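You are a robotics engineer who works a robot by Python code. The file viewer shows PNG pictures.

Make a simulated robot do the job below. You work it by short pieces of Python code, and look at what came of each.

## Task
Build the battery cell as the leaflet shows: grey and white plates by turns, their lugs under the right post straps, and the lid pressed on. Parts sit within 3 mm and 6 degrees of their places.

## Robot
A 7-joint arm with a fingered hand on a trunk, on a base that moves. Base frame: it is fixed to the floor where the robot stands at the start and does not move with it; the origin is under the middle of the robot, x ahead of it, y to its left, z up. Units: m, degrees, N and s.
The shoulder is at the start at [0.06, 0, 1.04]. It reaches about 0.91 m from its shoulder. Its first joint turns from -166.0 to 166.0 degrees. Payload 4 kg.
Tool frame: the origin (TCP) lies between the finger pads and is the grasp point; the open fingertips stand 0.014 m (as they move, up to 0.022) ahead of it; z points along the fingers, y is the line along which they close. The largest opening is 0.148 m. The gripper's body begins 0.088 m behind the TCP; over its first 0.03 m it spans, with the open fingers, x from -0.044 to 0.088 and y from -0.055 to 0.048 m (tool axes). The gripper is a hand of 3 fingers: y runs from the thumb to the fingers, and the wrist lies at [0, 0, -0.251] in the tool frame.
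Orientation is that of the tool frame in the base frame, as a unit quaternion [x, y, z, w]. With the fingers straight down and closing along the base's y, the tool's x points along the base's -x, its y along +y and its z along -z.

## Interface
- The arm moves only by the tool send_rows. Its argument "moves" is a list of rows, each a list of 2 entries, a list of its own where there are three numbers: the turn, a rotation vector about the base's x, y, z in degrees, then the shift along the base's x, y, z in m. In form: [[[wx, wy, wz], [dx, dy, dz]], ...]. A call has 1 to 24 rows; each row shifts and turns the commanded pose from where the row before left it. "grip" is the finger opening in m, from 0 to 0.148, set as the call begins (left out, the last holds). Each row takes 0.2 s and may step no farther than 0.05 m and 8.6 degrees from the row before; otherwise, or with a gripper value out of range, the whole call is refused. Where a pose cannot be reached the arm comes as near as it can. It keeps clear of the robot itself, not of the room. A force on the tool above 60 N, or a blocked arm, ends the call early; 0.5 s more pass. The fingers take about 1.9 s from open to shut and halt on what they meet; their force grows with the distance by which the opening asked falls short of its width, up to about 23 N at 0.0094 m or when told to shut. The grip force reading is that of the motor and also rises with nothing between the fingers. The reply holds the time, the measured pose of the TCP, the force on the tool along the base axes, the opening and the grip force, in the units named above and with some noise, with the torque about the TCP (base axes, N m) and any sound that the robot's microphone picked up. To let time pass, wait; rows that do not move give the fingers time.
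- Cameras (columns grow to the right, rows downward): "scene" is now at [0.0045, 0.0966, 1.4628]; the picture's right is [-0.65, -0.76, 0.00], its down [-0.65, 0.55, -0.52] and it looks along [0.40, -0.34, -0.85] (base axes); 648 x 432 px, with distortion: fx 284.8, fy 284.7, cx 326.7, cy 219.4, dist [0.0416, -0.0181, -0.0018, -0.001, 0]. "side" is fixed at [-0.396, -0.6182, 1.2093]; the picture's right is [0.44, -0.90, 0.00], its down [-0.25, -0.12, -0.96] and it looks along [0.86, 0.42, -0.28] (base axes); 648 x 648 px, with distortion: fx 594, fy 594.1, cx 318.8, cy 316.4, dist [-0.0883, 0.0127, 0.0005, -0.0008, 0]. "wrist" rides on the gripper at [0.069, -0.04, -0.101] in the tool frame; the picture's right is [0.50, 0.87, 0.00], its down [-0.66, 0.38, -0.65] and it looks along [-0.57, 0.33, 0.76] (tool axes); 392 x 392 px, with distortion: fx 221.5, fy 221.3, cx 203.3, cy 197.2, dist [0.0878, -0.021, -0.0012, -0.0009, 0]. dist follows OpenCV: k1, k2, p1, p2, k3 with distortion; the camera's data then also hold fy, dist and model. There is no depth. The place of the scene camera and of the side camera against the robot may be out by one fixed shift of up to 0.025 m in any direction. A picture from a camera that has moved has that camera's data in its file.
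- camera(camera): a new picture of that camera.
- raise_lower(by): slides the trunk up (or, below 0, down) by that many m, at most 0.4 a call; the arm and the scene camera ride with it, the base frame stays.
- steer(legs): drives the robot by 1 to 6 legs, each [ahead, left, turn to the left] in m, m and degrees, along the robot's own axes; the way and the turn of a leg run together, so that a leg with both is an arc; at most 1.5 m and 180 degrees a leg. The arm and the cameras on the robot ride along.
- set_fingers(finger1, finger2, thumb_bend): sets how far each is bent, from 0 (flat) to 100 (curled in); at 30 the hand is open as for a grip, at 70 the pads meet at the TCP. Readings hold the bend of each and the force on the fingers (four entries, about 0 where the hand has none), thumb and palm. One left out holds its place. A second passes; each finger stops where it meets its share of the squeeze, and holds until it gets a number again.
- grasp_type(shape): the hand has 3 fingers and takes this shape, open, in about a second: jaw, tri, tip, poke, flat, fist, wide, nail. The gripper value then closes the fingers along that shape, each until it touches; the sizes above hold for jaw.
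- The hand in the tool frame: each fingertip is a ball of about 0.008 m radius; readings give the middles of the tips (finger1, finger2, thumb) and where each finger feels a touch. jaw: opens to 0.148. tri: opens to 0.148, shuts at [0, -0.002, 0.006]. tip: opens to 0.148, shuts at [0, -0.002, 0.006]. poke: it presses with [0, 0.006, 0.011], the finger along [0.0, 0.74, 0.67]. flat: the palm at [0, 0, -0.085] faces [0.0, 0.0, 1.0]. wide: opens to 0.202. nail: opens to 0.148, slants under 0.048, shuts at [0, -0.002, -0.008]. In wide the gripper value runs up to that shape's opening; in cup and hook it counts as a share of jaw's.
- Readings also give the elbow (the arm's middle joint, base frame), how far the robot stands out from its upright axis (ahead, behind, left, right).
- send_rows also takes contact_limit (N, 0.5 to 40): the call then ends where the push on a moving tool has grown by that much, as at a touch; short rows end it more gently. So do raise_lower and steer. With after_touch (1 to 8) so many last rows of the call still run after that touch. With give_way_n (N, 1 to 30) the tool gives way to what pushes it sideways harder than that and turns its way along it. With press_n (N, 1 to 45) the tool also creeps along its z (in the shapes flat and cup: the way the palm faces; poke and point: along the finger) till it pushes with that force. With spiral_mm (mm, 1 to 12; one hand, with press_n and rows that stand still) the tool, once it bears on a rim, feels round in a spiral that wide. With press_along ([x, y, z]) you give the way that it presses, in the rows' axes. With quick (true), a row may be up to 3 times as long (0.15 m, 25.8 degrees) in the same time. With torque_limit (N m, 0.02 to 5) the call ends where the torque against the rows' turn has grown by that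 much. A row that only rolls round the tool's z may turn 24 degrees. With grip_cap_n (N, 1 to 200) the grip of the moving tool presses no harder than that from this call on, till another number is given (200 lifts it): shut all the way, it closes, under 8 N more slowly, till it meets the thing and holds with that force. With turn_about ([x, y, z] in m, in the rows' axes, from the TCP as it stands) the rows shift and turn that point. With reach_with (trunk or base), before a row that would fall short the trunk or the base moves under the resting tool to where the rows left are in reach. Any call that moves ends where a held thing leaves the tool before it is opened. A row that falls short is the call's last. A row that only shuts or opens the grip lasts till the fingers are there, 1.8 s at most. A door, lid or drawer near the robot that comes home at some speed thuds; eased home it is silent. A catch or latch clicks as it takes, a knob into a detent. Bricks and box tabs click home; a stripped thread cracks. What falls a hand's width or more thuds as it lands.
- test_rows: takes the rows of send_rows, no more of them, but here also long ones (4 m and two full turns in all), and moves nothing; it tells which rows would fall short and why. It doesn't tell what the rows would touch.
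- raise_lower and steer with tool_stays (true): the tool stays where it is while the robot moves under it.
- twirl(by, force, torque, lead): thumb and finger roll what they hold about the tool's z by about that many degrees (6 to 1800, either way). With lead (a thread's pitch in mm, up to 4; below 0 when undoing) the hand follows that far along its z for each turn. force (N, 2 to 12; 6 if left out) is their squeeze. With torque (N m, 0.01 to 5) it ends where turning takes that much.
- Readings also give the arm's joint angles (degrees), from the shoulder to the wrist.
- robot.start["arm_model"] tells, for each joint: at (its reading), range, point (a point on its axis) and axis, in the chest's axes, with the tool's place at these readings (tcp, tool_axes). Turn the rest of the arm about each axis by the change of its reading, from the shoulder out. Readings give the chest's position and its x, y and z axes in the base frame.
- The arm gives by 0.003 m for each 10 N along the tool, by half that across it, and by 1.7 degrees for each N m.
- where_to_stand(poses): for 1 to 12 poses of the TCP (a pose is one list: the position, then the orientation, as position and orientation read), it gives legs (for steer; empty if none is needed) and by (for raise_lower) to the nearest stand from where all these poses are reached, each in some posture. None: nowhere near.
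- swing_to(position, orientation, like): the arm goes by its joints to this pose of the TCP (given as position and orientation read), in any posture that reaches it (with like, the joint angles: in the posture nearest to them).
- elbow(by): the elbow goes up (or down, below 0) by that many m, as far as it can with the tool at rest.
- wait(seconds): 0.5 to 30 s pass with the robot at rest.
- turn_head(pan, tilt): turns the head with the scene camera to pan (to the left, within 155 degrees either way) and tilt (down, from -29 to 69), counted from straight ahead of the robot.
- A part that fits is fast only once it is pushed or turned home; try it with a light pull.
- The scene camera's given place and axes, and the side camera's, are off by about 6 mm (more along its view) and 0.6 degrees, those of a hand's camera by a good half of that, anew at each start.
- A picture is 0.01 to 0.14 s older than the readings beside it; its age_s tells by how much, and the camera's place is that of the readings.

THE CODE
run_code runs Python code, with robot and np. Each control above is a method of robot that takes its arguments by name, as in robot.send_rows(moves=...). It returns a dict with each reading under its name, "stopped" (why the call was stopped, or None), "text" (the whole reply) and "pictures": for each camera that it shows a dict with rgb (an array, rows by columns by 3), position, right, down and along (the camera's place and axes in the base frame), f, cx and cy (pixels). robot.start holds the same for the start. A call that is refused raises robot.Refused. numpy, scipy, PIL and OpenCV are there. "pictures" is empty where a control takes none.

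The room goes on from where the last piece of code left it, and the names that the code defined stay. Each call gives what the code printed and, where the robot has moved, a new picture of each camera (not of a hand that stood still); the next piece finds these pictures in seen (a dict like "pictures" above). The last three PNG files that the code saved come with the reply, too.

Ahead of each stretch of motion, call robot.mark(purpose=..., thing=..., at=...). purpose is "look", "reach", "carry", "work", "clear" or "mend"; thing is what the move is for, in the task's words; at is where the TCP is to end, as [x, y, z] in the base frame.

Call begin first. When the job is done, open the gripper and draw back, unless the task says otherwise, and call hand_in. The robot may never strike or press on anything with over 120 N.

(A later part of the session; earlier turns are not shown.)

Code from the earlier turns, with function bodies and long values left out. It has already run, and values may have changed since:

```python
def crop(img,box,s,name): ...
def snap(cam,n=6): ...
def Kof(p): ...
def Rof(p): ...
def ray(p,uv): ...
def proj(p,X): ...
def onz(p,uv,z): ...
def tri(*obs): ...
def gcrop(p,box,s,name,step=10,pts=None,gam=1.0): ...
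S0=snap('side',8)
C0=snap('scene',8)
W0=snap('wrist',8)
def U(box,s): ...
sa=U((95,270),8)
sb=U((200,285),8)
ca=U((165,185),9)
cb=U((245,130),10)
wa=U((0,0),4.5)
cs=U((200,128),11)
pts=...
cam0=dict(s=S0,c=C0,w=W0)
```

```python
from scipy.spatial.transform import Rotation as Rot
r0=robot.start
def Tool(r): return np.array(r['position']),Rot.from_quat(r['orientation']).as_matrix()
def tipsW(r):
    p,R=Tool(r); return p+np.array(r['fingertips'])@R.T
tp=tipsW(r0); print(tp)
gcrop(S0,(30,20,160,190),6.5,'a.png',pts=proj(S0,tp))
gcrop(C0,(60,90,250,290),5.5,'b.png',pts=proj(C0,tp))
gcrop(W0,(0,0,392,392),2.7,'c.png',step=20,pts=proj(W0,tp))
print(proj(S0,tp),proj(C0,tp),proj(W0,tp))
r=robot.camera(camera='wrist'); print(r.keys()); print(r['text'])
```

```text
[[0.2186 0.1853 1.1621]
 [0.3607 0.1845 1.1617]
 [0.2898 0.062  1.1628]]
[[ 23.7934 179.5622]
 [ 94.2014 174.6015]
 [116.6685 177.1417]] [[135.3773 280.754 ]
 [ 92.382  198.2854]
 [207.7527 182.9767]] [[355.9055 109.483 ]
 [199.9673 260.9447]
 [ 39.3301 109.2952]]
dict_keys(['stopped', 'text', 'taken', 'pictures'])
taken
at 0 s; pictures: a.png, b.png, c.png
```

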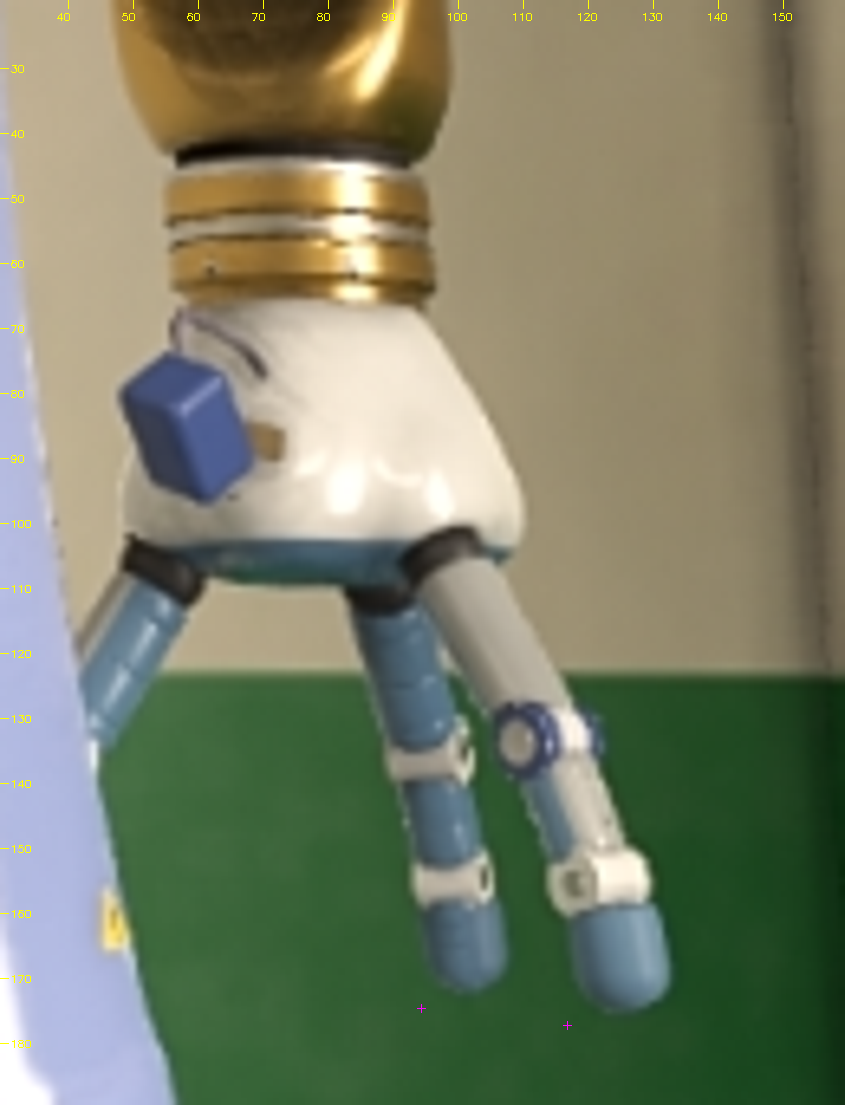

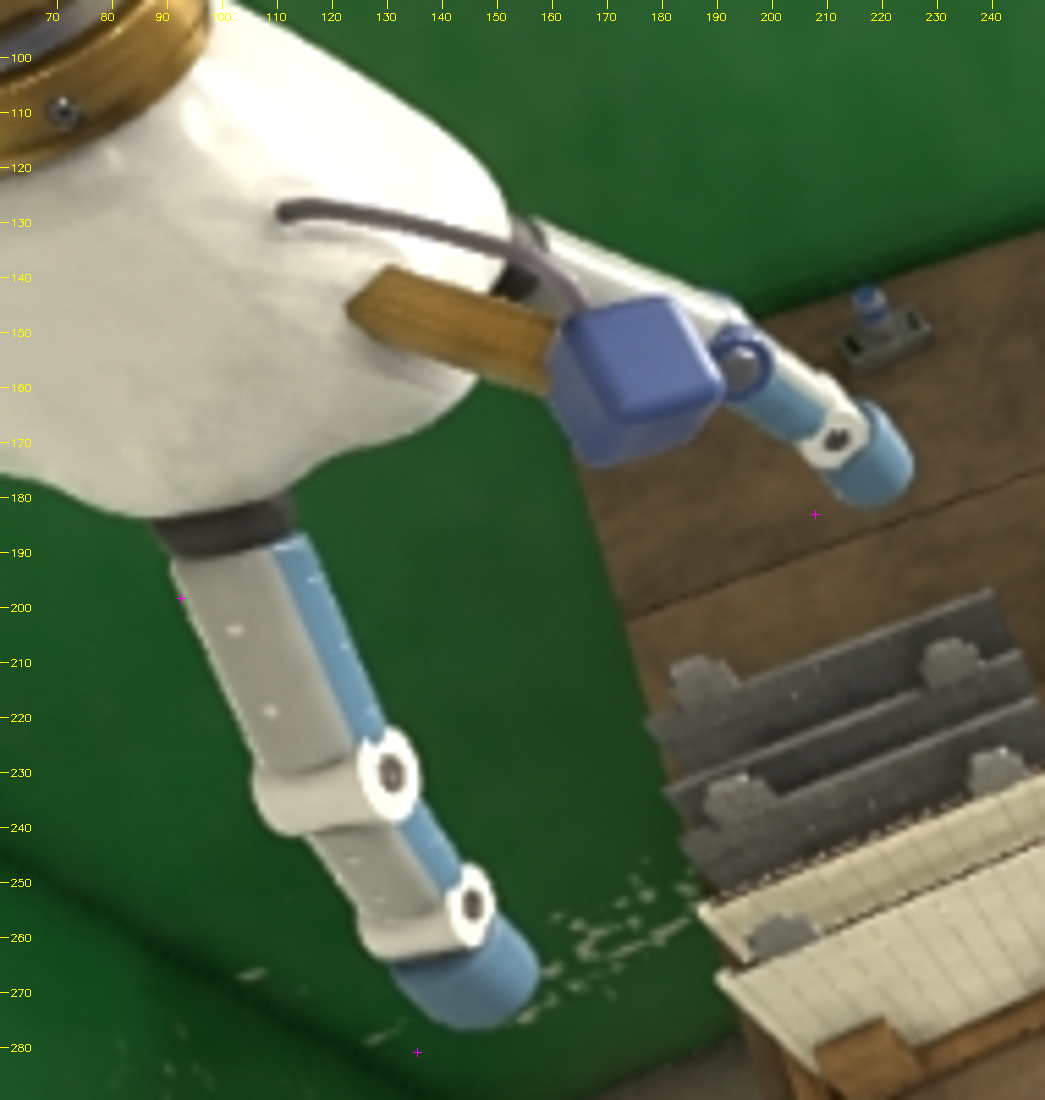

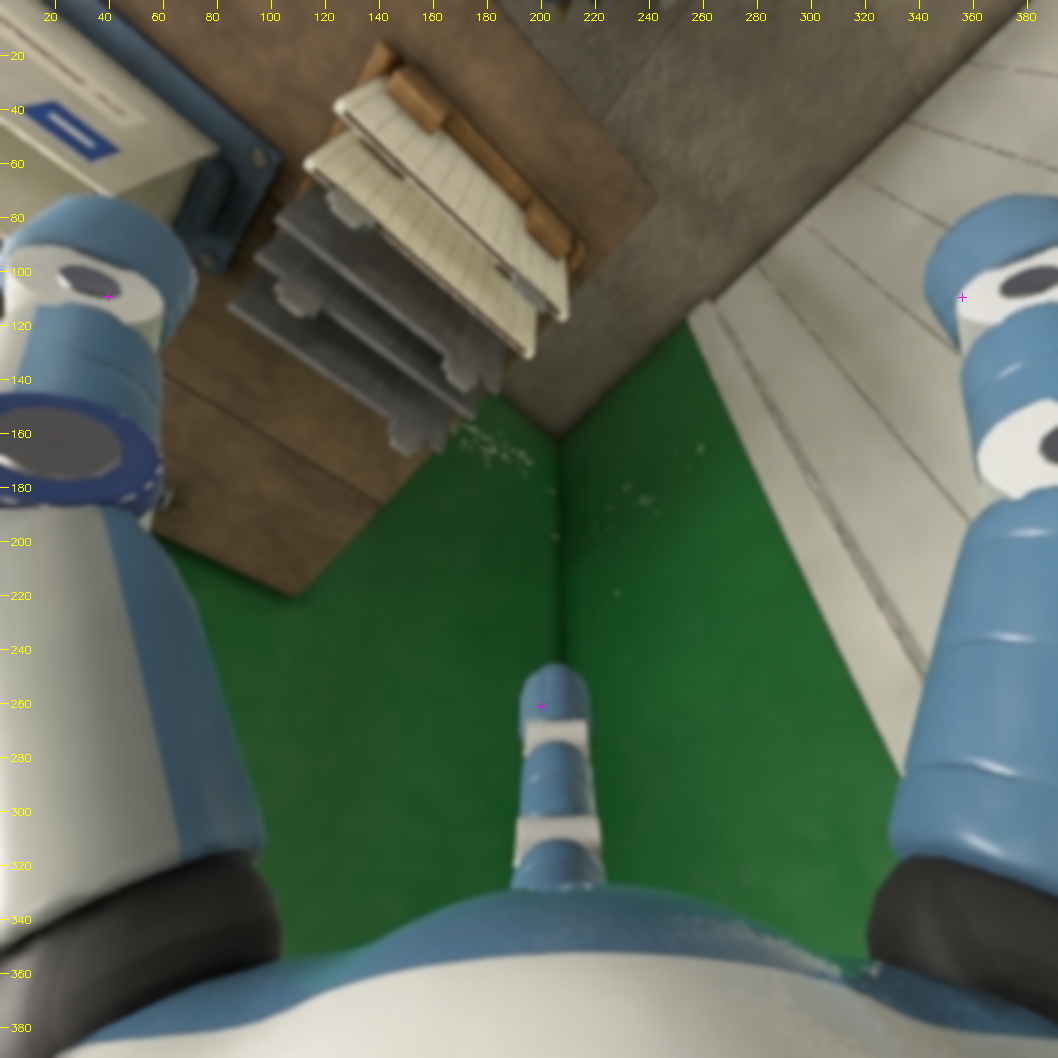

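```python
from scipy.optimize import least_squares
for i in range(3):
    p=robot.camera(camera='wrist')['pictures']['wrist']; print(p['position'],p['right'],p['along'])
print(W0['position'],C0['position'],S0['position'])
def corr(p,d):   # d: 3 shift + 3 rot in camera axes
    q=dict(p); R=Rof(p); u,_,vt=np.linalg.svd(R); R=u@vt
    q['position']=np.array(p['position'])+R.T@d[:3]
    R2=Rot.from_rotvec(d[3:6]).as_matrix().T@R
    q['right'],q['down'],q['along']=R2; return q
def cams(P):
    return dict(s=P['s'],c=P['c'],w=P['w'])
class Fit:
    def __init__(s): s.v={}; s.pr={}
    def add(s,k,v,sig=None,mu=None):
        v=np.atleast_1d(np.array(v,float)); s.v[k]=v
        if sig is not None: s.pr[k]=(v.copy() if mu is None else np.atleast_1d(np.array(mu,float)),np.array(sig,float))
    def solve(s,f,free=None,loss='soft_l1'):
        ks=list(s.v) if free is None else free
        x0=np.concatenate([s.v[k] for k in ks])
        def un(x):
            P=dict(s.v);i=0
            for k in ks: n=len(s.v[k]);P[k]=x[i:i+n];i+=n
            return P
        def g(x):
            P=un(x); return np.concatenate([np.ravel(f(P))]+[(P[k]-s.pr[k][0])/s.pr[k][1] for k in ks if k in s.pr])
        r=least_squares(g,x0,x_scale=0.001,loss=loss,f_scale=2.0); s.v=un(r.x)
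        C=np.linalg.pinv(r.jac.T@r.jac); s.sd=un(np.sqrt(np.diag(C))); s.r=r
        return r.cost
d2r=np.pi/180
def fixed(p,P,k):
    q=corr(p,P[k]); 
    if k!='w': q['position']=q['position']+P['shift']
    return q
def Rz(a): return np.array([[np.cos(a),-np.sin(a),0],[np.sin(a),np.cos(a),0],[0,0,1]])
F=Fit()
F.add('shift',[0,0,0],0.015)
F.add('s',np.zeros(6),[.004,.004,.007]+[.4*d2r]*3);F.add('c',np.zeros(6),[.004,.004,.007]+[.4*d2r]*3);F.add('w',np.zeros(6),[.0025,.0025,.004]+[.25*d2r]*3)
F.add('case',[0.405,-0.12,0.935,-0.19]); F.add('cdim',[0.057,0.152,0.127])
F.add('rack',[0.38,0.09,0.925,-0.19]); F.add('pw',[0.137]); F.add('px',[-.06,-.03,0,.03,.06],0.005); F.add('py',np.zeros(5),0.0007)
free=['screw FL','screw FR','minus','plus']
for k in free: F.add(k,tri(*[(cam0[a],uv) for a,uv in pts[k].items()])[0])
def model(P):
    M={k:P[k] for k in free}
    c=P['case'];R=Rz(c[3]);a,b,h=P['cdim']
    for k,(i,j,l) in {'FL':(-1,1,0),'FR':(-1,-1,0),'BL':(1,1,0),'BR':(1,-1,0),'FLb':(-1,1,1),'FRb':(-1,-1,1)}.items():
        M['case '+k]=c[:3]+R@[i*a/2,j*b/2,-l*h]
    c=P['rack'];R=Rz(c[3])
    for i,k in enumerate(['w1','w2','g1','g2','g3']):
        M[k+' L']=c[:3]+R@[P['px'][i],P['py'][i]+P['pw'][0]/2,0];M[k+' R']=c[:3]+R@[P['px'][i],P['py'][i]-P['pw'][0]/2,0]
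    return M
ha=U((30,20),6.5);hb=U((60,90),5.5);hc=U((0,0),2.7)
tipobs=[('s',1,ha(467,955),1),('s',2,ha(622,968),1),('c',0,hb(478,968),1.5),('c',2,hb(870,465),1.5),('w',1,hc(555,697),1.5),('w',2,hc(97,278),4),('w',0,hc(1020,278),4)]
def res0(P):
    cm={k:fixed(cam0[k],P,k) for k in 'scw'};M=model(P);r=[]
    for k,o in pts.items():
        if k in M:
            for a,uv in o.items(): r+=list((proj(cm[a],M[k])[0]-uv)/0.5)
    for a,i,uv,s in tipobs: r+=list((proj(cm[a],tp[i])[0]-uv)/s)
    return np.array(r)
print(F.solve(res0))
for k in F.v: print(k,F.v[k],F.sd[k])
print(np.round(res0(F.v),1))
```

```text
[0.2201 0.1063 1.2672] [-0.5008  0.8655  0.0002] [ 0.5652  0.3271 -0.7574]
[0.2201 0.1063 1.2672] [-0.5008  0.8655  0.0002] [ 0.5652  0.3271 -0.7574]
[0.2201 0.1063 1.2672] [-0.5008  0.8655  0.0002] [ 0.5652  0.3271 -0.7574]
[0.2201 0.1063 1.2672] [0.0045 0.0966 1.4628] [-0.396  -0.6182  1.2093]
22.948290876702558
shift [-0.0032  0.0166 -0.0062] [0.0047 0.0044 0.0044]
s [-0.0017  0.0016  0.0081 -0.0055 -0.0005  0.0035] [0.0036 0.0037 0.0067 0.0036 0.004  0.0027]
c [ 0.0017 -0.0009 -0.0047  0.0035  0.0002 -0.0152] [0.0038 0.0034 0.0052 0.0038 0.004  0.0043]
w [-0.0032  0.0023  0.0033 -0.0034 -0.0018  0.0022] [0.0011 0.001  0.0014 0.0034 0.0035 0.0032]
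case [ 0.4055 -0.1155  0.9367 -0.2102] [0.0022 0.0019 0.0024 0.0066]
cdim [0.0563 0.1503 0.1264] [0.001  0.0013 0.0013]
rack [ 0.3804  0.0978  0.9251 -0.2066] [0.0028 0.0012 0.0024 0.0043]
pw [0.1405] [0.0011]
px [-0.0602 -0.0303  0.0021  0.0265  0.0618] [0.0024 0.0023 0.0023 0.0023 0.0024]
py [ 0.0005  0.0002  0.     -0.0002 -0.0004] [0.0005 0.0004 0.0004 0.0004 0.0005]
screw FL [ 0.386  -0.014   0.8109] [0.0021 0.0015 0.0035]
screw FR [ 0.3452 -0.1998  0.8119] [0.0026 0.0027 0.0036]
minus [ 0.3866 -0.0659  0.9088] [0.0019 0.0017 0.0026]
plus [ 0.368  -0.1529  0.9089] [0.0024 0.0023 0.0027]
[-0.3  0.5 -1.7  0.5 -0.6 -0.1 -0.1 -0.7  0.2  0.3 -0.9  0.5  0.4 -1.9  0.3  0.6 -0.1 -0.1  0.2  0.2 -0.3 -0.4  0.1 -0.3  0.4 -0.4 -0.2  0.6  0.2
 -0.2  0.3  0.   0.3 -0.   0.2 -0.2 -0.   0.5 -0.1  0.   0.2 -0.2  0.1  0.  -0.2  0.2  0.  -0.4  0.2 -0.2  0.5 -0.2 -0.2 -0.6  1.  -0.7  0.2  0.9
  0.5  0.6  0.   0.2  0.3  0.2 -0.6  0.4  0.1 -1.   0.3  0.6  0.4 -0.1 -0.5  0.1  0.5 -0.8 -0.  -0.1  0.4  0.1 -0.2  0.4  0.2  0.2 -0.1  1.7 -0.7
  0.2  0.6  0.   0.8 -0.2 -0.6  0.6 -0.8  0.  -0.8 -0.4  0.2  0.1  0.2 -0.1  0.2  0.  -0.2 -0.2 -0.3 -0.2 -0.3 -0.5  0.2 -0.  -0.4 -0.8 -0.5  0.5
  1.5 -0.5 -1.9 -0.8]
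at 0 s; pictures: none, as the robot has not moved
```

```python
Rdown=np.diag([-1.,1,-1])
def Rpsi(psi): return Rz(psi*d2r)@Rdown
def quat(R): return Rot.from_matrix(R).as_quat().tolist()
p0=np.array([0.29,0.144,1.168])
def tst(way):
    rows=[];p=p0;ps=0
    for q,psi in way:
        q=np.array(q);n=int(np.ceil(max(abs(psi-ps)/80,1e-9)))or 1
        for i in range(n): rows.append([[0,0,(psi-ps)/n],((q-p)/n).tolist()])
        p=q;ps=psi
    return robot.test_rows(moves=rows)['text']
print(tst([([.441,.085,1.0],78),([.441,.085,.92],78),([.441,.085,1.08],78),([.425,-.12,1.08],78),([.425,-.12,.94],78)]))
print(tst([([.441,.085,1.0],-102),([.441,.085,.92],-102),([.441,.085,1.08],-102),([.425,-.12,1.08],-102),([.425,-.12,.94],-102)]))
print(tst([([.32,.11,1.0],-102),([.32,.11,.92],-102),([.32,.11,1.08],-102),([.415,-.12,1.08],78),([.415,-.12,.94],78)]))
print(tst([([.32,.11,1.0],-102),([.32,.11,.92],-102),([.32,.11,1.08],-102),([.415,-.12,1.08],-282),([.415,-.12,.94],-282)]))
```

```text
every row is in reach
fingertips at the last pose, as now bent (base frame): [[0.37, -0.18, 0.933], [0.399, -0.041, 0.933], [0.505, -0.136, 0.933]]
every row is in reach
fingertips at the last pose, as now bent (base frame): [[0.48, -0.058, 0.933], [0.45, -0.197, 0.933], [0.345, -0.102, 0.933]]
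every row is in reach
fingertips at the last pose, as now bent (base frame): [[0.36, -0.18, 0.933], [0.39, -0.041, 0.933], [0.495, -0.136, 0.933]]
every row is in reach
fingertips at the last pose, as now bent (base frame): [[0.36, -0.18, 0.933], [0.39, -0.041, 0.933], [0.495, -0.136, 0.933]]
at 0 s; pictures: scene, wrist, side
```

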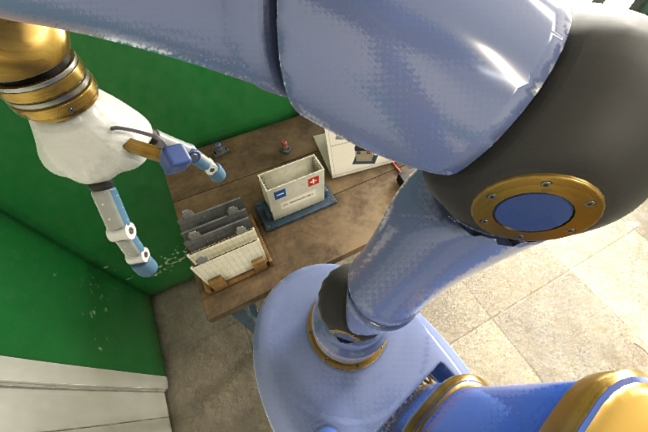

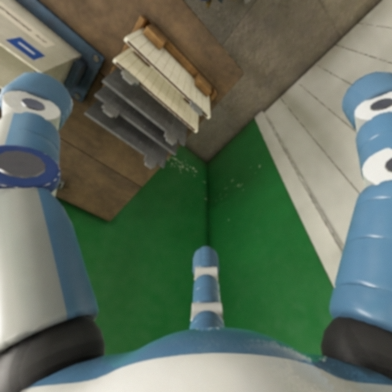

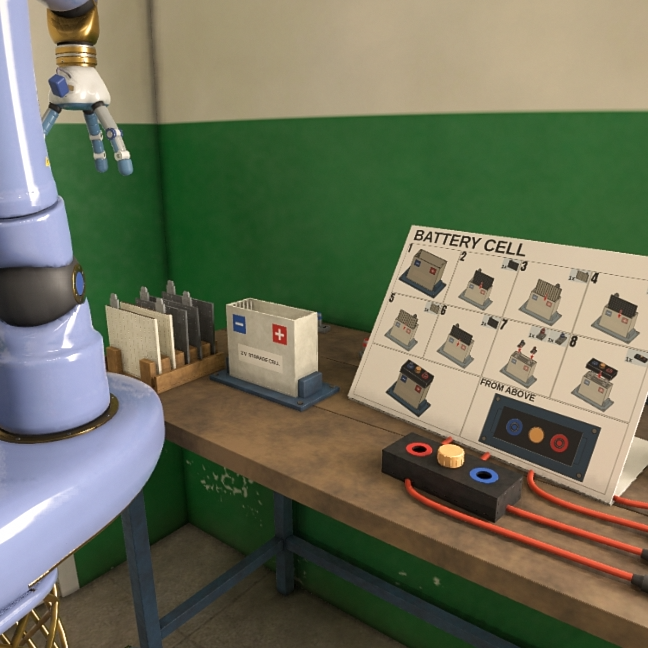

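```python
cmd=dict(p=np.array([0.29,0.144,1.168]),R=Rpsi(0),psi=0.0)
LOG=[]
def show(r,keys=('time','position','ft_force','moment','finger_gap','grasp_force','finger forces','joint angles','chest position')):
    LOG.append(r)
    R=Rot.from_quat(r['orientation']).as_matrix()
    print('stopped:',r['stopped'],'|',{k:r.get(k) for k in keys},'dR',np.round(Rot.from_matrix(R@cmd['R'].T).as_rotvec(degrees=True),2),'cmd',cmd['p'],cmd['psi'])
    for k in r:
        if 'sound' in k or 'heard' in k or 'touch' in k: print(k,r[k])
def plan(way,vmax=0.04,wmax=8.3,blend=0.0,nmin=1,ease=True):
    """way: list of (pos,psi[,tilt rotvec deg]); rounded polyline, eased; returns rows and the end"""
    K=[np.r_[cmd['p'],cmd['psi'],cmd.get('tilt',np.zeros(3))]]
    for w in way: K.append(np.r_[w[0],w[1],w[2] if len(w)>2 else np.zeros(3)])
    K=np.array(K,float)
    seg=[max(np.linalg.norm(b[:3]-a[:3])/vmax,np.linalg.norm(b[3:]-a[3:])/wmax,1e-6) for a,b in zip(K[:-1],K[1:])]
    s=np.r_[0,np.cumsum(seg)];L=s[-1]
    n=max(nmin,int(np.ceil(L+(1.0 if ease and L>2 else 0))))
    wgt=np.ones(n)
    if ease and L>2: wgt[0]=wgt[-1]=0.5
    t=np.r_[0,np.cumsum(wgt)]/wgt.sum()*L
    def at(x): return np.array([np.interp(x,s,K[:,j]) for j in range(7)])
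    Q=[]
    for x in t:
        b=min(blend,x,L-x)
        Q.append(np.mean([at(y) for y in np.linspace(x-b,x+b,9)],0))
    Rs=[Rot.from_rotvec(q[4:],degrees=True).as_matrix()@Rpsi(q[3]) for q in Q]
    rows=[[Rot.from_matrix(Rs[i+1]@Rs[i].T).as_rotvec(degrees=True).tolist(),(Q[i+1][:3]-Q[i][:3]).tolist()] for i in range(n)]
    return rows,dict(p=K[-1][:3].copy(),psi=K[-1][3],tilt=K[-1][4:].copy(),R=Rs[-1])
def go(way,vmax=0.04,wmax=8.3,blend=0.0,nmin=1,ease=True,still=0,**kw):
    rows,end=plan(way,vmax,wmax,blend,nmin,ease)
    rows+= [[[0,0,0],[0,0,0]]]*still
    while rows:
        k=len(rows) if len(rows)<=24 else (len(rows)+1)//2
        r=robot.send_rows(moves=rows[:k],**kw); rows=rows[k:]
        if r['stopped']: break
    cmd.update(end)
    if r['stopped']:
        print(r['text']); cmd['p']=np.array(r['position'])
    show(r); return r
VIEWS=[dict(s=S0,c=C0,w=W0,r=r0,name='start')]
def look(r,name,n=5):
    V=dict(s=snap('side',n),c=snap('scene',n),w=snap('wrist',n),r=r,name=name);VIEWS.append(V);return V
th=-0.208; nrm=Rz(th)[:,0]; lat=Rz(th)[:,1]
g3=F.v['rack'][:3]+nrm*0.0618
hov=g3-nrm*0.0045; hov[2]=0.98
robot.mark(purpose='reach',thing='rear grey plate',at=[hov[0],hov[1],0.925])
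r=go([(hov+[0,0,.03],76),(hov,78.1)],vmax=0.025,blend=1,grip=0.021)
print(r['text'])
V1=look(r,'hover g3')
```

```text
stopped: None | {'time': 2.9, 'position': [0.4353, 0.0871, 0.9778], 'ft_force': [0.2, 0.2, 0.8], 'moment': [-0.01, 0.0, -0.01], 'finger_gap': 0.0196, 'grasp_force': 0.0, 'finger forces': [0.1, 0.1, 0.0, 0.0, 0.0, 0.1], 'joint angles': [-25.6, 9.6, -14.1, 111.9, 2.8, 58.9, -157.9], 'chest position': [0.0006, -0.0004, 1.0398]} dR [-0.07  0.09 -0.12] cmd [0.4365 0.086  0.98  ] 78.1
time: 2.9
position: [0.4353, 0.0871, 0.9778]
orientation: [-0.629, 0.777, 0.0, -0.001]
ft_force: [0.2, 0.2, 0.8]
moment: [-0.01, 0.0, -0.01]
finger_gap: 0.0196
grasp_force: 0.0
shape: jaw
bend: [68.0, 68.0, 64.0]
finger forces: [0.1, 0.1, 0.0, 0.0, 0.0, 0.1]
fingertips: [[0.0125, 0.006, 0.0036], [-0.0121, 0.0059, 0.0038], [-0.0001, -0.0165, 0.0048]]
joint angles: [-25.6, 9.6, -14.1, 111.9, 2.8, 58.9, -157.9]
elbow: [0.1483, 0.0309, 1.3662]
joints allow a turn about the tool's z of: [360.0, -10.0]
trunk travel left (down, up): [-0.475, 0.115]
robot x, y, heading: [0.0007, 0.0012, 0.2]
stands out: [0.499, 0.285, 0.299, 0.261]
chest position: [0.0006, -0.0004, 1.0398]
chest axes: [[1.0, 0.0, -0.0001], [0.0, 1.0, -0.0001], [0.0001, 0.0001, 1.0]]
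head pan, tilt: [-40.2, 58.5]
at 3 s; pictures: scene, wrist, side
```

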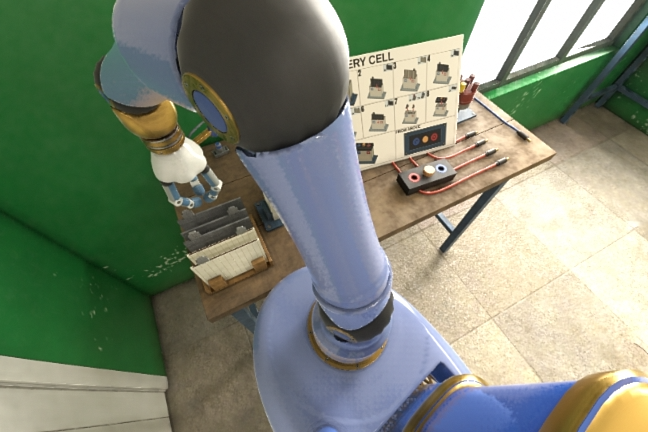

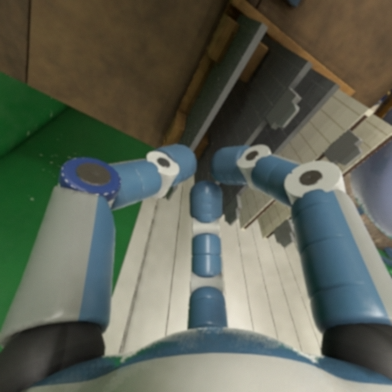

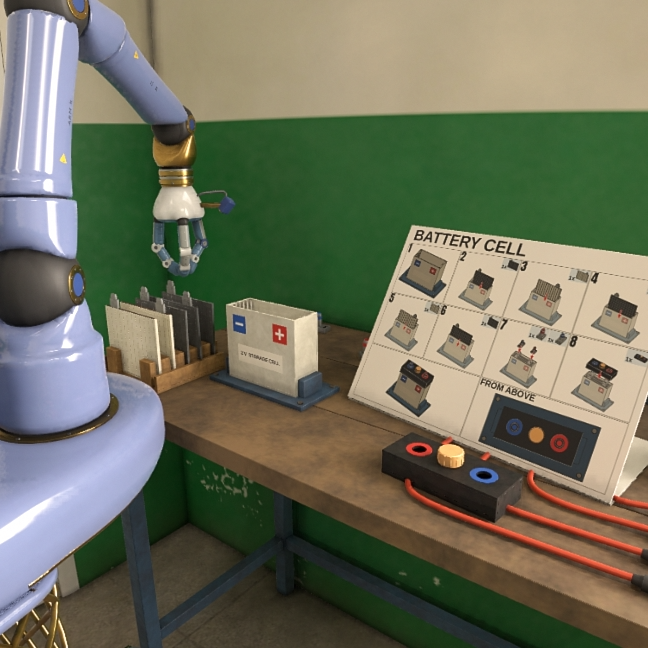

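```python
M=model(F.v); P=F.v
mp=np.array([M[k] for k in M]); t1=tipsW(r)
gcrop(V1['w'],(140,0,392,260),4.5,'a.png',pts=proj(fixed(V1['w'],P,'w'),np.r_[mp,t1]),gam=0.7)
gcrop(V1['s'],(125,180,245,320),8,'b.png',pts=proj(fixed(V1['s'],P,'s'),np.r_[mp,t1]),gam=0.8)
gcrop(V1['c'],(345,30,530,205),6,'c.png',gam=0.9)
def camtool(V):
    p,R=Tool(V['r']); w=V['w']; return R.T@(w['position']-p), Rof(w)@R
print(camtool(VIEWS[0]),camtool(V1))
```

```text
Traceback (most recent call last):
  File "code10", line 4, in <module>
    gcrop(V1['w'],(140,0,392,260),4.5,'a.png',pts=proj(fixed(V1['w'],P,'w'),np.r_[mp,t1]),gam=0.7)
    ~~~~~^^^^^^^^^^^^^^^^^^^^^^^^^^^^^^^^^^^^^^^^^^^^^^^^^^^^^^^^^^^^^^^^^^^^^^^^^^^^^^^^^^^^^^^^^
  File "code2", line 32, in gcrop
    cv2.drawMarker(im,(int(round((u[0]-box[0]+.5)*s)),int(round((u[1]-box[1]+.5)*s))),(255,0,255),cv2.MARKER_CROSS,9,1)
    ~~~~~~~~~~~~~~^^^^^^^^^^^^^^^^^^^^^^^^^^^^^^^^^^^^^^^^^^^^^^^^^^^^^^^^^^^^^^^^^^^^^^^^^^^^^^^^^^^^^^^^^^^^^^^^^^^^^
cv2.error: OpenCV(4.12.0) :-1: error: (-5:Bad argument) in function 'drawMarker'
> Overload resolution failed:
>  - Can't parse 'position'. Sequence item with index 0 has a wrong type
>  - Can't parse 'position'. Sequence item with index 0 has a wrong type
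at 3 s; pictures: none, as the robot has not moved
```

```python
_g=gcrop
def gcrop(p,box,s,name,step=10,pts=None,gam=1.0):
    if pts is not None: pts=[u for u in pts if abs(u[0])<2000 and abs(u[1])<2000]
    _g(p,box,s,name,step,pts,gam)
gcrop(V1['w'],(140,0,392,260),4.5,'a.png',pts=proj(fixed(V1['w'],P,'w'),np.r_[mp,t1]),gam=0.7)
gcrop(V1['s'],(125,180,245,320),8,'b.png',pts=proj(fixed(V1['s'],P,'s'),np.r_[mp,t1]),gam=0.8)
gcrop(V1['c'],(345,30,530,205),6,'c.png',gam=0.9)
def camtool(V):
    p,R=Tool(V['r']); w=V['w']; return R.T@(w['position']-p), Rof(w)@R
print(camtool(VIEWS[0]),camtool(V1))
```

```text
(array([ 0.0696, -0.0377, -0.0989]), array([[ 0.5008,  0.8655, -0.0002],
       [-0.6557,  0.3792, -0.653 ],
       [-0.5652,  0.3271,  0.7574]])) (array([ 0.0698, -0.0409, -0.1016]), array([[ 0.502 ,  0.8649, -0.0003],
       [-0.653 ,  0.3788, -0.6557],
       [-0.5671,  0.3293,  0.7549]]))
at 3 s; pictures: a.png, b.png, c.png
```

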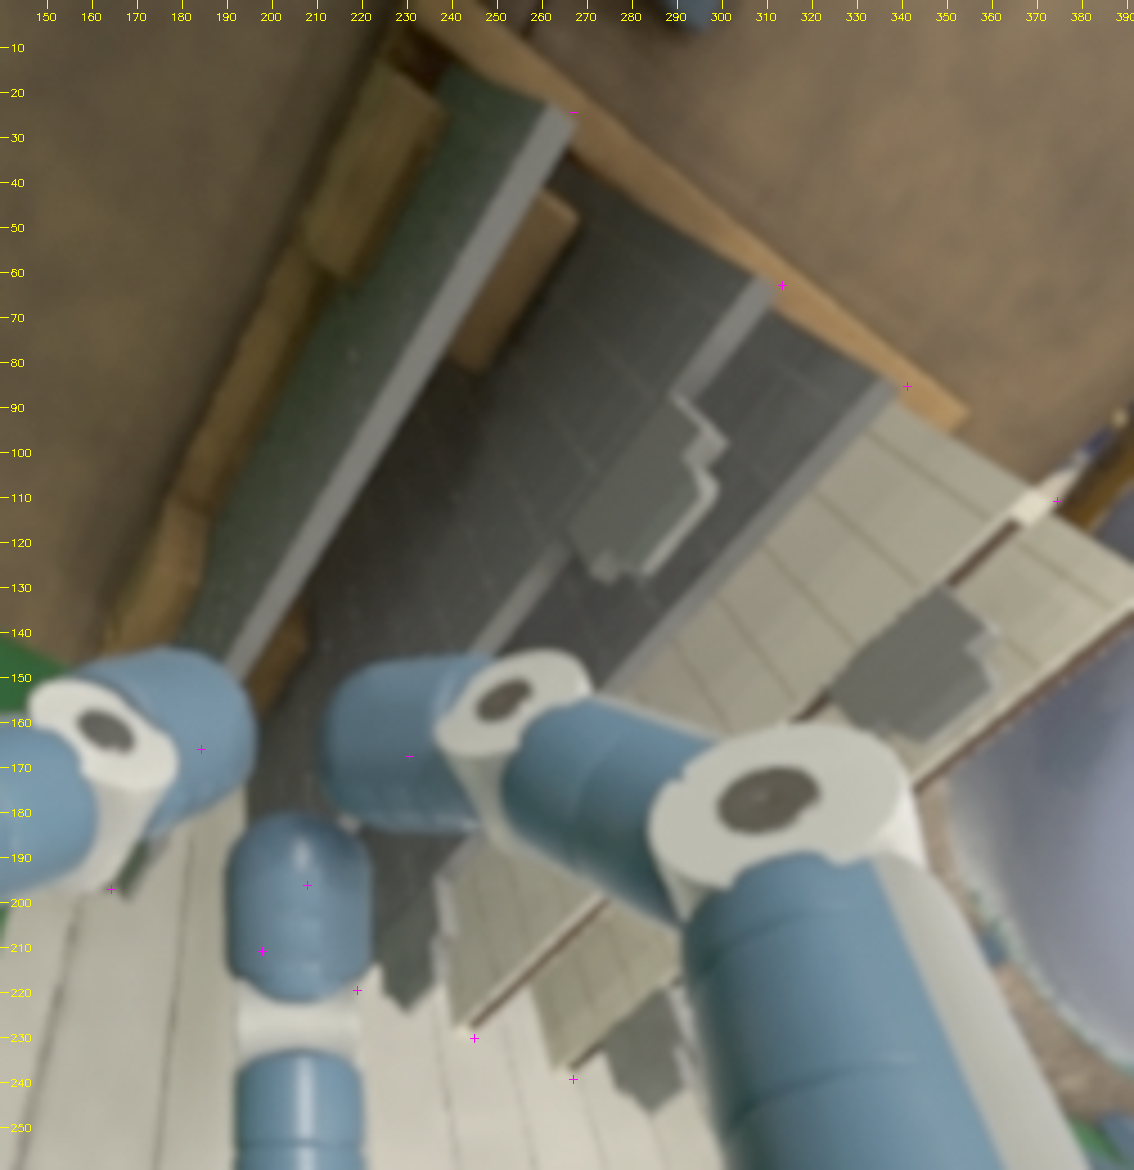

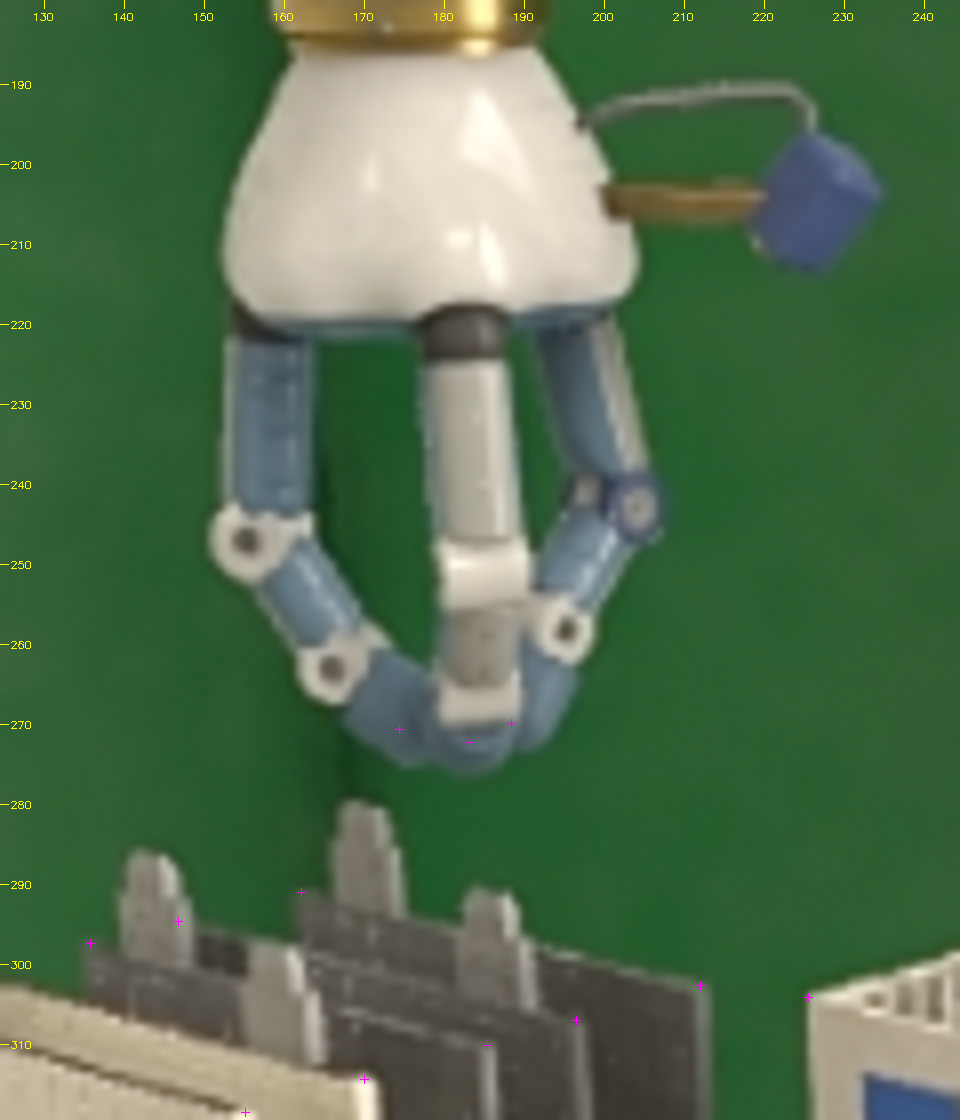

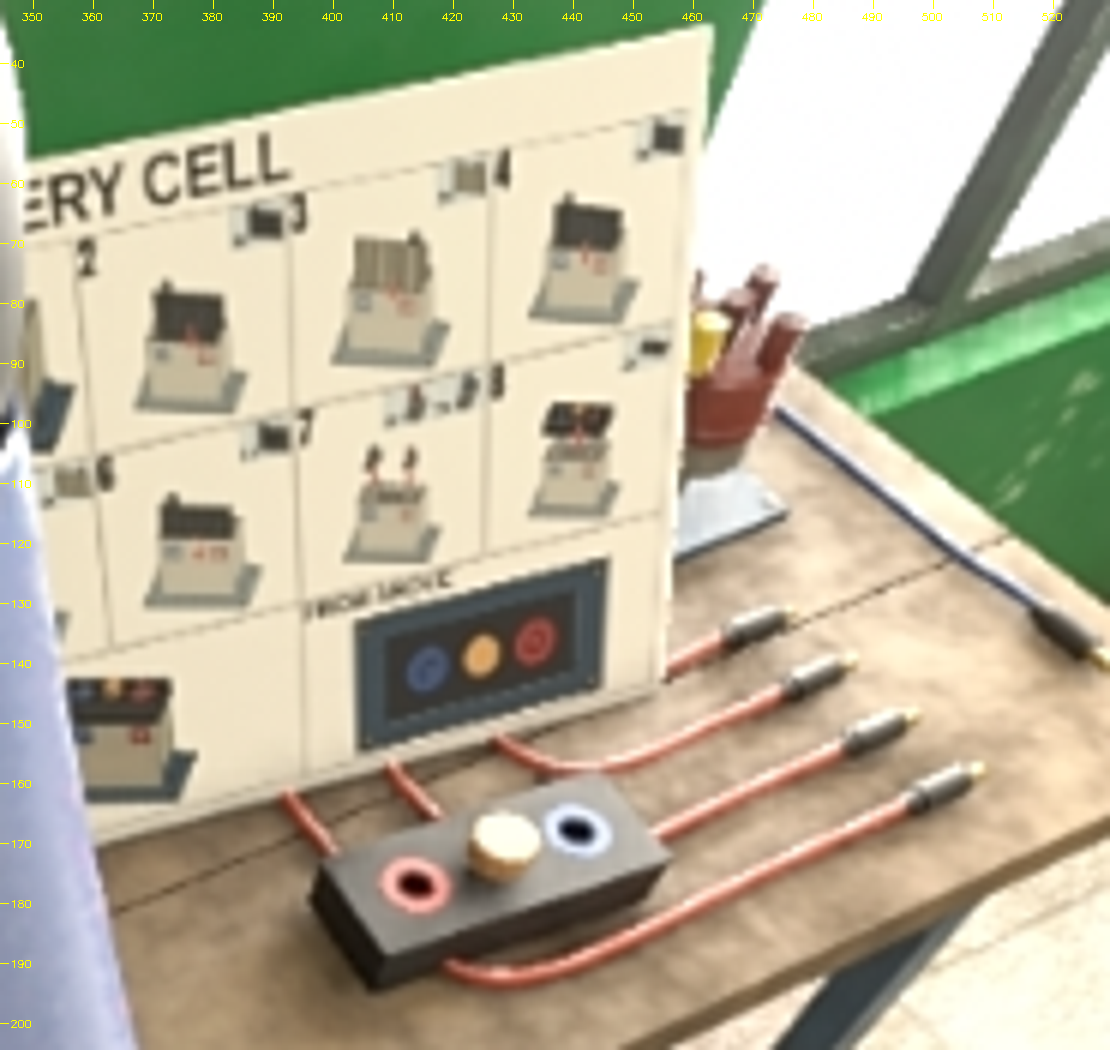

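```python
for i in range(4):
    rr=robot.wait(seconds=0.5); w=robot.camera(camera='wrist')['pictures']['wrist']
    print(rr['time'],rr['position'],rr['orientation'],rr['joint angles'],rr['fingertips'],rr['finger_gap'],rr['ft_force'],w['position'],w['along'],w['right'])
print(V1['w']['position'],V1['w']['along'],seen['wrist']['position'])
```

```text
3.4 [0.4357, 0.0872, 0.9778] [-0.629, 0.777, 0.0, -0.001] [-25.6, 9.7, -14.1, 111.9, 2.8, 58.9, -157.9] [[0.0156, 0.0091, 0.0068], [-0.0161, 0.0091, 0.0059], [0.0003, -0.0177, 0.0064]] 0.0209 [0.2, -0.9, -0.8] [0.4612 0.0105 1.0796] [-0.2042  0.6222 -0.7558] [-0.9507 -0.3103  0.0015]
3.9 [0.4357, 0.0872, 0.9779] [-0.629, 0.777, 0.0, -0.001] [-25.6, 9.6, -14.1, 111.9, 2.8, 58.9, -157.8] [[0.0156, 0.0091, 0.0068], [-0.0161, 0.0091, 0.0059], [0.0003, -0.0177, 0.0064]] 0.0209 [0.7, 0.3, -0.5] [0.4612 0.0105 1.0797] [-0.2041  0.6222 -0.7558] [-0.9507 -0.3102  0.0015]
4.4 [0.4357, 0.0872, 0.9779] [-0.629, 0.777, 0.0, -0.001] [-25.6, 9.7, -14.1, 111.9, 2.8, 58.9, -157.8] [[0.0156, 0.0091, 0.0068], [-0.0161, 0.0091, 0.0059], [0.0003, -0.0177, 0.0064]] 0.0209 [-0.6, 0.6, -0.7] [0.4612 0.0105 1.0797] [-0.2042  0.6222 -0.7558] [-0.9507 -0.3101  0.0016]
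4.9 [0.4357, 0.0872, 0.9779] [-0.629, 0.777, 0.0, -0.001] [-25.6, 9.7, -14.1, 111.9, 2.8, 58.9, -157.8] [[0.0156, 0.0091, 0.0068], [-0.0161, 0.0091, 0.0059], [0.0003, -0.0177, 0.0064]] 0.0209 [0.0, 0.4, 0.6] [0.4612 0.0105 1.0797] [-0.2041  0.6222 -0.7558] [-0.9507 -0.3101  0.0016]
[0.4609 0.0104 1.0795] [-0.2052  0.6223 -0.7554] [0.4609 0.0104 1.0795]
at 5 s; pictures: scene, wrist, side
```

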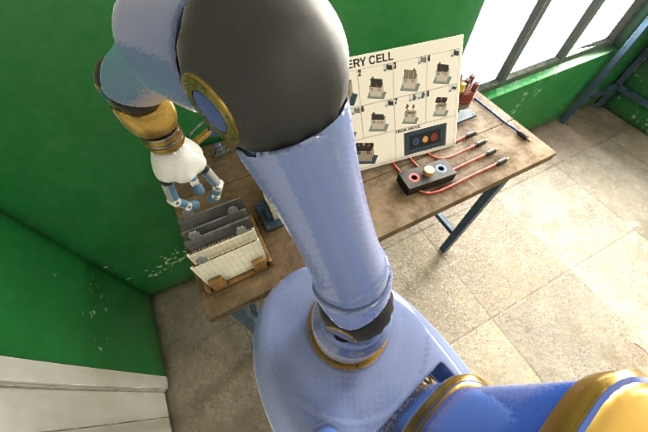

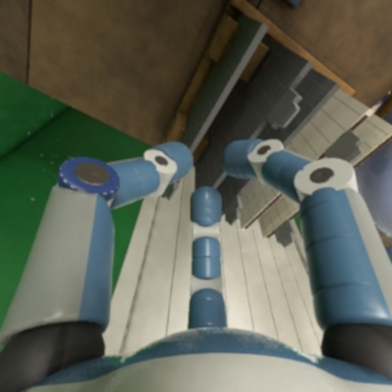

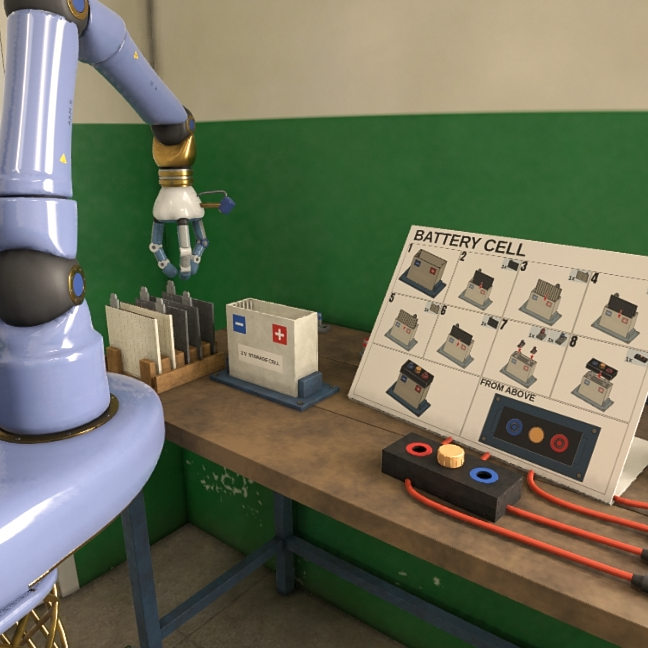

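```python
V1['r']=r
u=U((140,0),4.5)
OBS=[]  # (view, cam, point name, uv, sigma)
for k,o in pts.items():
    if k in M:
        for a,uv in o.items(): OBS.append((0,a,k,uv,0.5))
for k,xy,s in [('g3 R',(565,112),.5),('g3 L',(128,897),.8),('g2 R',(765,286),.5),('g1 R',(886,387),.6),('w2 R',(1043,494),.8),('w2 L',(462,1030),.8),('w1 L',(565,1075),.8)]:
    OBS.append((1,'w',k,u(*xy),s))
TIP=[(0,a,i,uv,s) for a,i,uv,s in tipobs]
u2=U((125,180),8)
TIP+=[(1,'w',1,u(299,880),1.0),(1,'w',0,u(392,745),2),(1,'w',2,u(186,735),2),(1,'s',0,u2(470,738),.7),(1,'s',1,u2(408,730),1),(1,'s',2,u2(522,715),1)]
# wrist camera from the TCP reading and one mount
Rm=np.array([[0.5,0.866,0],[-0.655,0.378,-0.654],[-0.566,0.327,0.756]]); uu,_,vt=np.linalg.svd(Rm); Rm=uu@vt
tm=np.array([0.0695,-0.04,-0.101])
def wcam(V,P,i=None):
    p,R=Tool(V['r']); q=dict(V['w']); 
    if i is not None and ('e%d'%i) in P:
        e=P['e%d'%i]; p=p+e[:3]; R=Rot.from_rotvec(e[3:]).as_matrix()@R
    q['position']=p+R@tm; q['right'],q['down'],q['along']=Rm@R.T
    return corr(q,P['w'])
def camof(i,a,P): return wcam(VIEWS[i],P,i) if a=='w' else fixed(VIEWS[i][a],P,a)
def toolof(i,P):
    p,R=Tool(VIEWS[i]['r'])
    if ('e%d'%i) in P:
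        e=P['e%d'%i]; p=p+e[:3]; R=Rot.from_rotvec(e[3:]).as_matrix()@R
    return p,R
def res1(P):
    M=model(P);r=[];C={}
    for i,a,k,uv,s in OBS:
        if (i,a) not in C: C[i,a]=camof(i,a,P)
        r+=list((proj(C[i,a],M[k])[0]-uv)/s)
    for i,a,k,uv,s in TIP:
        if (i,a) not in C: C[i,a]=camof(i,a,P)
        p,R=toolof(i,P); r+=list((proj(C[i,a],p+R@VIEWS[i]['r']['fingertips'][k])[0]-uv)/s)
    return np.array(r)
for i in (0,1): F.add('e%d'%i,np.zeros(6),[.001]*3+[.1*d2r]*3)
print(F.solve(res1))
for k in F.v: print(k,F.v[k],F.sd[k])
print(np.round(res1(F.v)[-40:],1))
M=model(F.v); p,R=toolof(1,F.v)
for k in ['g3','g2']: print(k,'in tool',R.T@(M[k+' L']-p),R.T@(M[k+' R']-p))
```

```text
44.477960671267766
shift [-0.0036  0.0163 -0.0065] [0.0046 0.0043 0.0045]
s [-0.0015  0.0018  0.0091 -0.0055 -0.0016  0.004 ] [0.0035 0.0036 0.0059 0.0035 0.0038 0.0027]
c [ 0.0018 -0.0008 -0.0058  0.0026 -0.0002 -0.0148] [0.0037 0.0034 0.0051 0.0035 0.0037 0.0043]
w [-0.0025  0.0032  0.0033 -0.0014  0.0028  0.0049] [0.0007 0.0006 0.0012 0.0029 0.0031 0.0033]
case [ 0.4047 -0.1151  0.9364 -0.2105] [0.0015 0.0015 0.0014 0.0066]
cdim [0.0563 0.1504 0.1265] [0.0009 0.001  0.001 ]
rack [ 0.3799  0.0984  0.9246 -0.2072] [0.0024 0.0011 0.0013 0.0042]
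pw [0.141] [0.0008]
px [-0.0601 -0.0301  0.0023  0.0266  0.0612] [0.0023 0.0023 0.0023 0.0023 0.0023]
py [ 0.0004 -0.      0.0004 -0.     -0.0008] [0.0004 0.0004 0.0004 0.0004 0.0004]
screw FL [ 0.3851 -0.0134  0.8104] [0.0014 0.0013 0.002 ]
screw FR [ 0.3443 -0.1995  0.8116] [0.0022 0.0021 0.0023]
minus [ 0.3858 -0.0656  0.9085] [0.0013 0.0014 0.0016]
plus [ 0.3672 -0.1526  0.9085] [0.002  0.0019 0.0018]
e0 [-0.0003  0.0004 -0.0008  0.0004  0.0006 -0.0001] [0.0009 0.0008 0.001  0.0017 0.0017 0.0016]
e1 [ 0.0003 -0.0005  0.0009  0.0003  0.0005 -0.0002] [0.0009 0.0009 0.001  0.0017 0.0018 0.0017]
[-0.2  0.4 -5.8 -1.8  0.1 -0.3  0.8 -0.6 -0.5  0.5  1.2  1.7  0.3  0.7 -0.2 -0.  -0.3 -0.3  0.4  0.  -0.5 -0.5  0.2 -1.1  2.8 -0.6 -2.4 -1.1 -0.9
  0.3  0.4  0.6  0.1  1.   0.8 -0.4 -0.4 -0.9 -0.7  0.3]
g3 in tool [-0.0698 -0.0042  0.0539] [ 0.0711 -0.0046  0.0541]
g2 in tool [-0.0705  0.0304  0.054 ] [0.0705 0.03   0.0542]
at 5 s; pictures: none, as the robot has not moved
```

```python
OBS=[o for o in OBS if not(o[0]==1 and o[2]=='g3 L')]
F.solve(res1); M=model(F.v); p,R=toolof(1,F.v)
c=R.T@((M['g3 L']+M['g3 R'])/2-p); print(c)
d=R@(c-np.array([0.002,-0.0038,-0.0005])); print(d)
tgt=cmd['p']+d
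robot.mark(purpose='reach',thing='rear grey plate',at=tgt.tolist())
r=go([(tgt,78.1)],vmax=0.012,contact_limit=5)
if not r['stopped']:
    r=robot.send_rows(moves=[[[0,0,0],[0,0,0]]],grip=0.0); show(r); print(r['text'])
V2=look(r,'grip g3')
```

```text
[ 0.0005 -0.0049  0.0541]
[ 0.0012  0.0012 -0.0546]
stopped: None | {'time': 7.6, 'position': [0.4374, 0.0874, 0.9254], 'ft_force': [1.4, -0.4, 0.1], 'moment': [-0.03, -0.02, 0.0], 'finger_gap': 0.0209, 'grasp_force': 0.1, 'finger forces': [0.0, 0.1, 0.0, 0.0, 0.1, 0.1], 'joint angles': [-24.5, 14.4, -13.1, 116.2, 4.3, 49.9, -159.1], 'chest position': [0.0005, -0.0005, 1.0398]} dR [-0.07  0.09 -0.12] cmd [0.4377 0.0871 0.9254] 78.1
stopped: None | {'time': 8.9, 'position': [0.4369, 0.0878, 0.9247], 'ft_force': [-0.3, 0.7, -0.2], 'moment': [0.01, 0.02, -0.02], 'finger_gap': 0.0046, 'grasp_force': 22.2, 'finger forces': [0.0, 0.0, 0.0, 0.0, 10.0, 0.1], 'joint angles': [-24.5, 14.4, -13.1, 116.4, 4.3, 49.7, -159.1], 'chest position': [0.0006, -0.0004, 1.0398]} dR [-0.07  0.09 -0.12] cmd [0.4377 0.0871 0.9254] 78.1
touch [None, None, [-0.0001, -0.0061, 0.0053]]
time: 8.9
position: [0.4369, 0.0878, 0.9247]
orientation: [-0.629, 0.777, 0.0, -0.001]
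ft_force: [-0.3, 0.7, -0.2]
mean force: [-0.32, -0.09, -0.04]
moment: [0.01, 0.02, -0.02]
finger_gap: 0.0046
grasp_force: 22.2
shape: jaw
bend: [71.0, 71.0, 68.0]
finger forces: [0.0, 0.0, 0.0, 0.0, 10.0, 0.1]
fingertips: [[0.0045, 0.0049, 0.0042], [-0.0061, 0.0044, 0.0048], [0.0003, -0.0123, 0.0063]]
touch: [-, -, [-0.0001, -0.0061, 0.0053]]
joint angles: [-24.5, 14.4, -13.1, 116.4, 4.3, 49.7, -159.1]
elbow: [0.1723, 0.0404, 1.3573]
joints allow a turn about the tool's z of: [360.0, -20.0]
trunk travel left (down, up): [-0.475, 0.115]
robot x, y, heading: [0.0007, 0.0012, 0.2]
stands out: [0.495, 0.285, 0.299, 0.261]
chest position: [0.0006, -0.0004, 1.0398]
chest axes: [[1.0, 0.0, -0.0001], [0.0, 1.0, -0.0001], [0.0001, 0.0001, 1.0]]
head pan, tilt: [-40.2, 58.5]
at 9 s; pictures: scene, wrist, side
```

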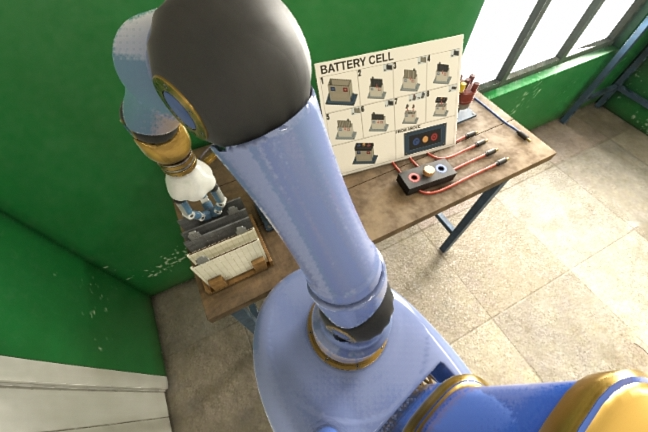

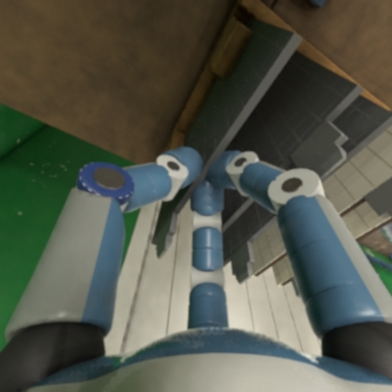

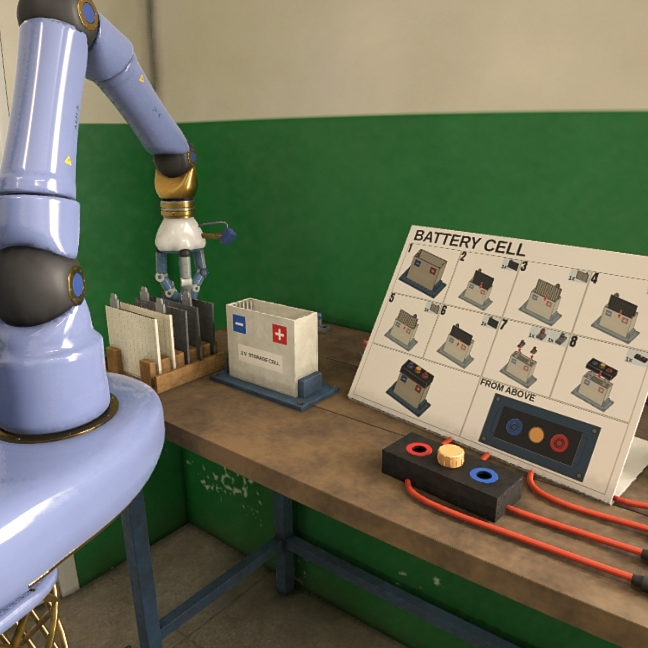

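```python
gcrop(V2['w'],(130,0,392,290),4,'a.png',gam=0.7)
gcrop(V2['s'],(135,240,235,340),10,'b.png',gam=0.7)
```

```text
at 9 s; pictures: a.png, b.png
```

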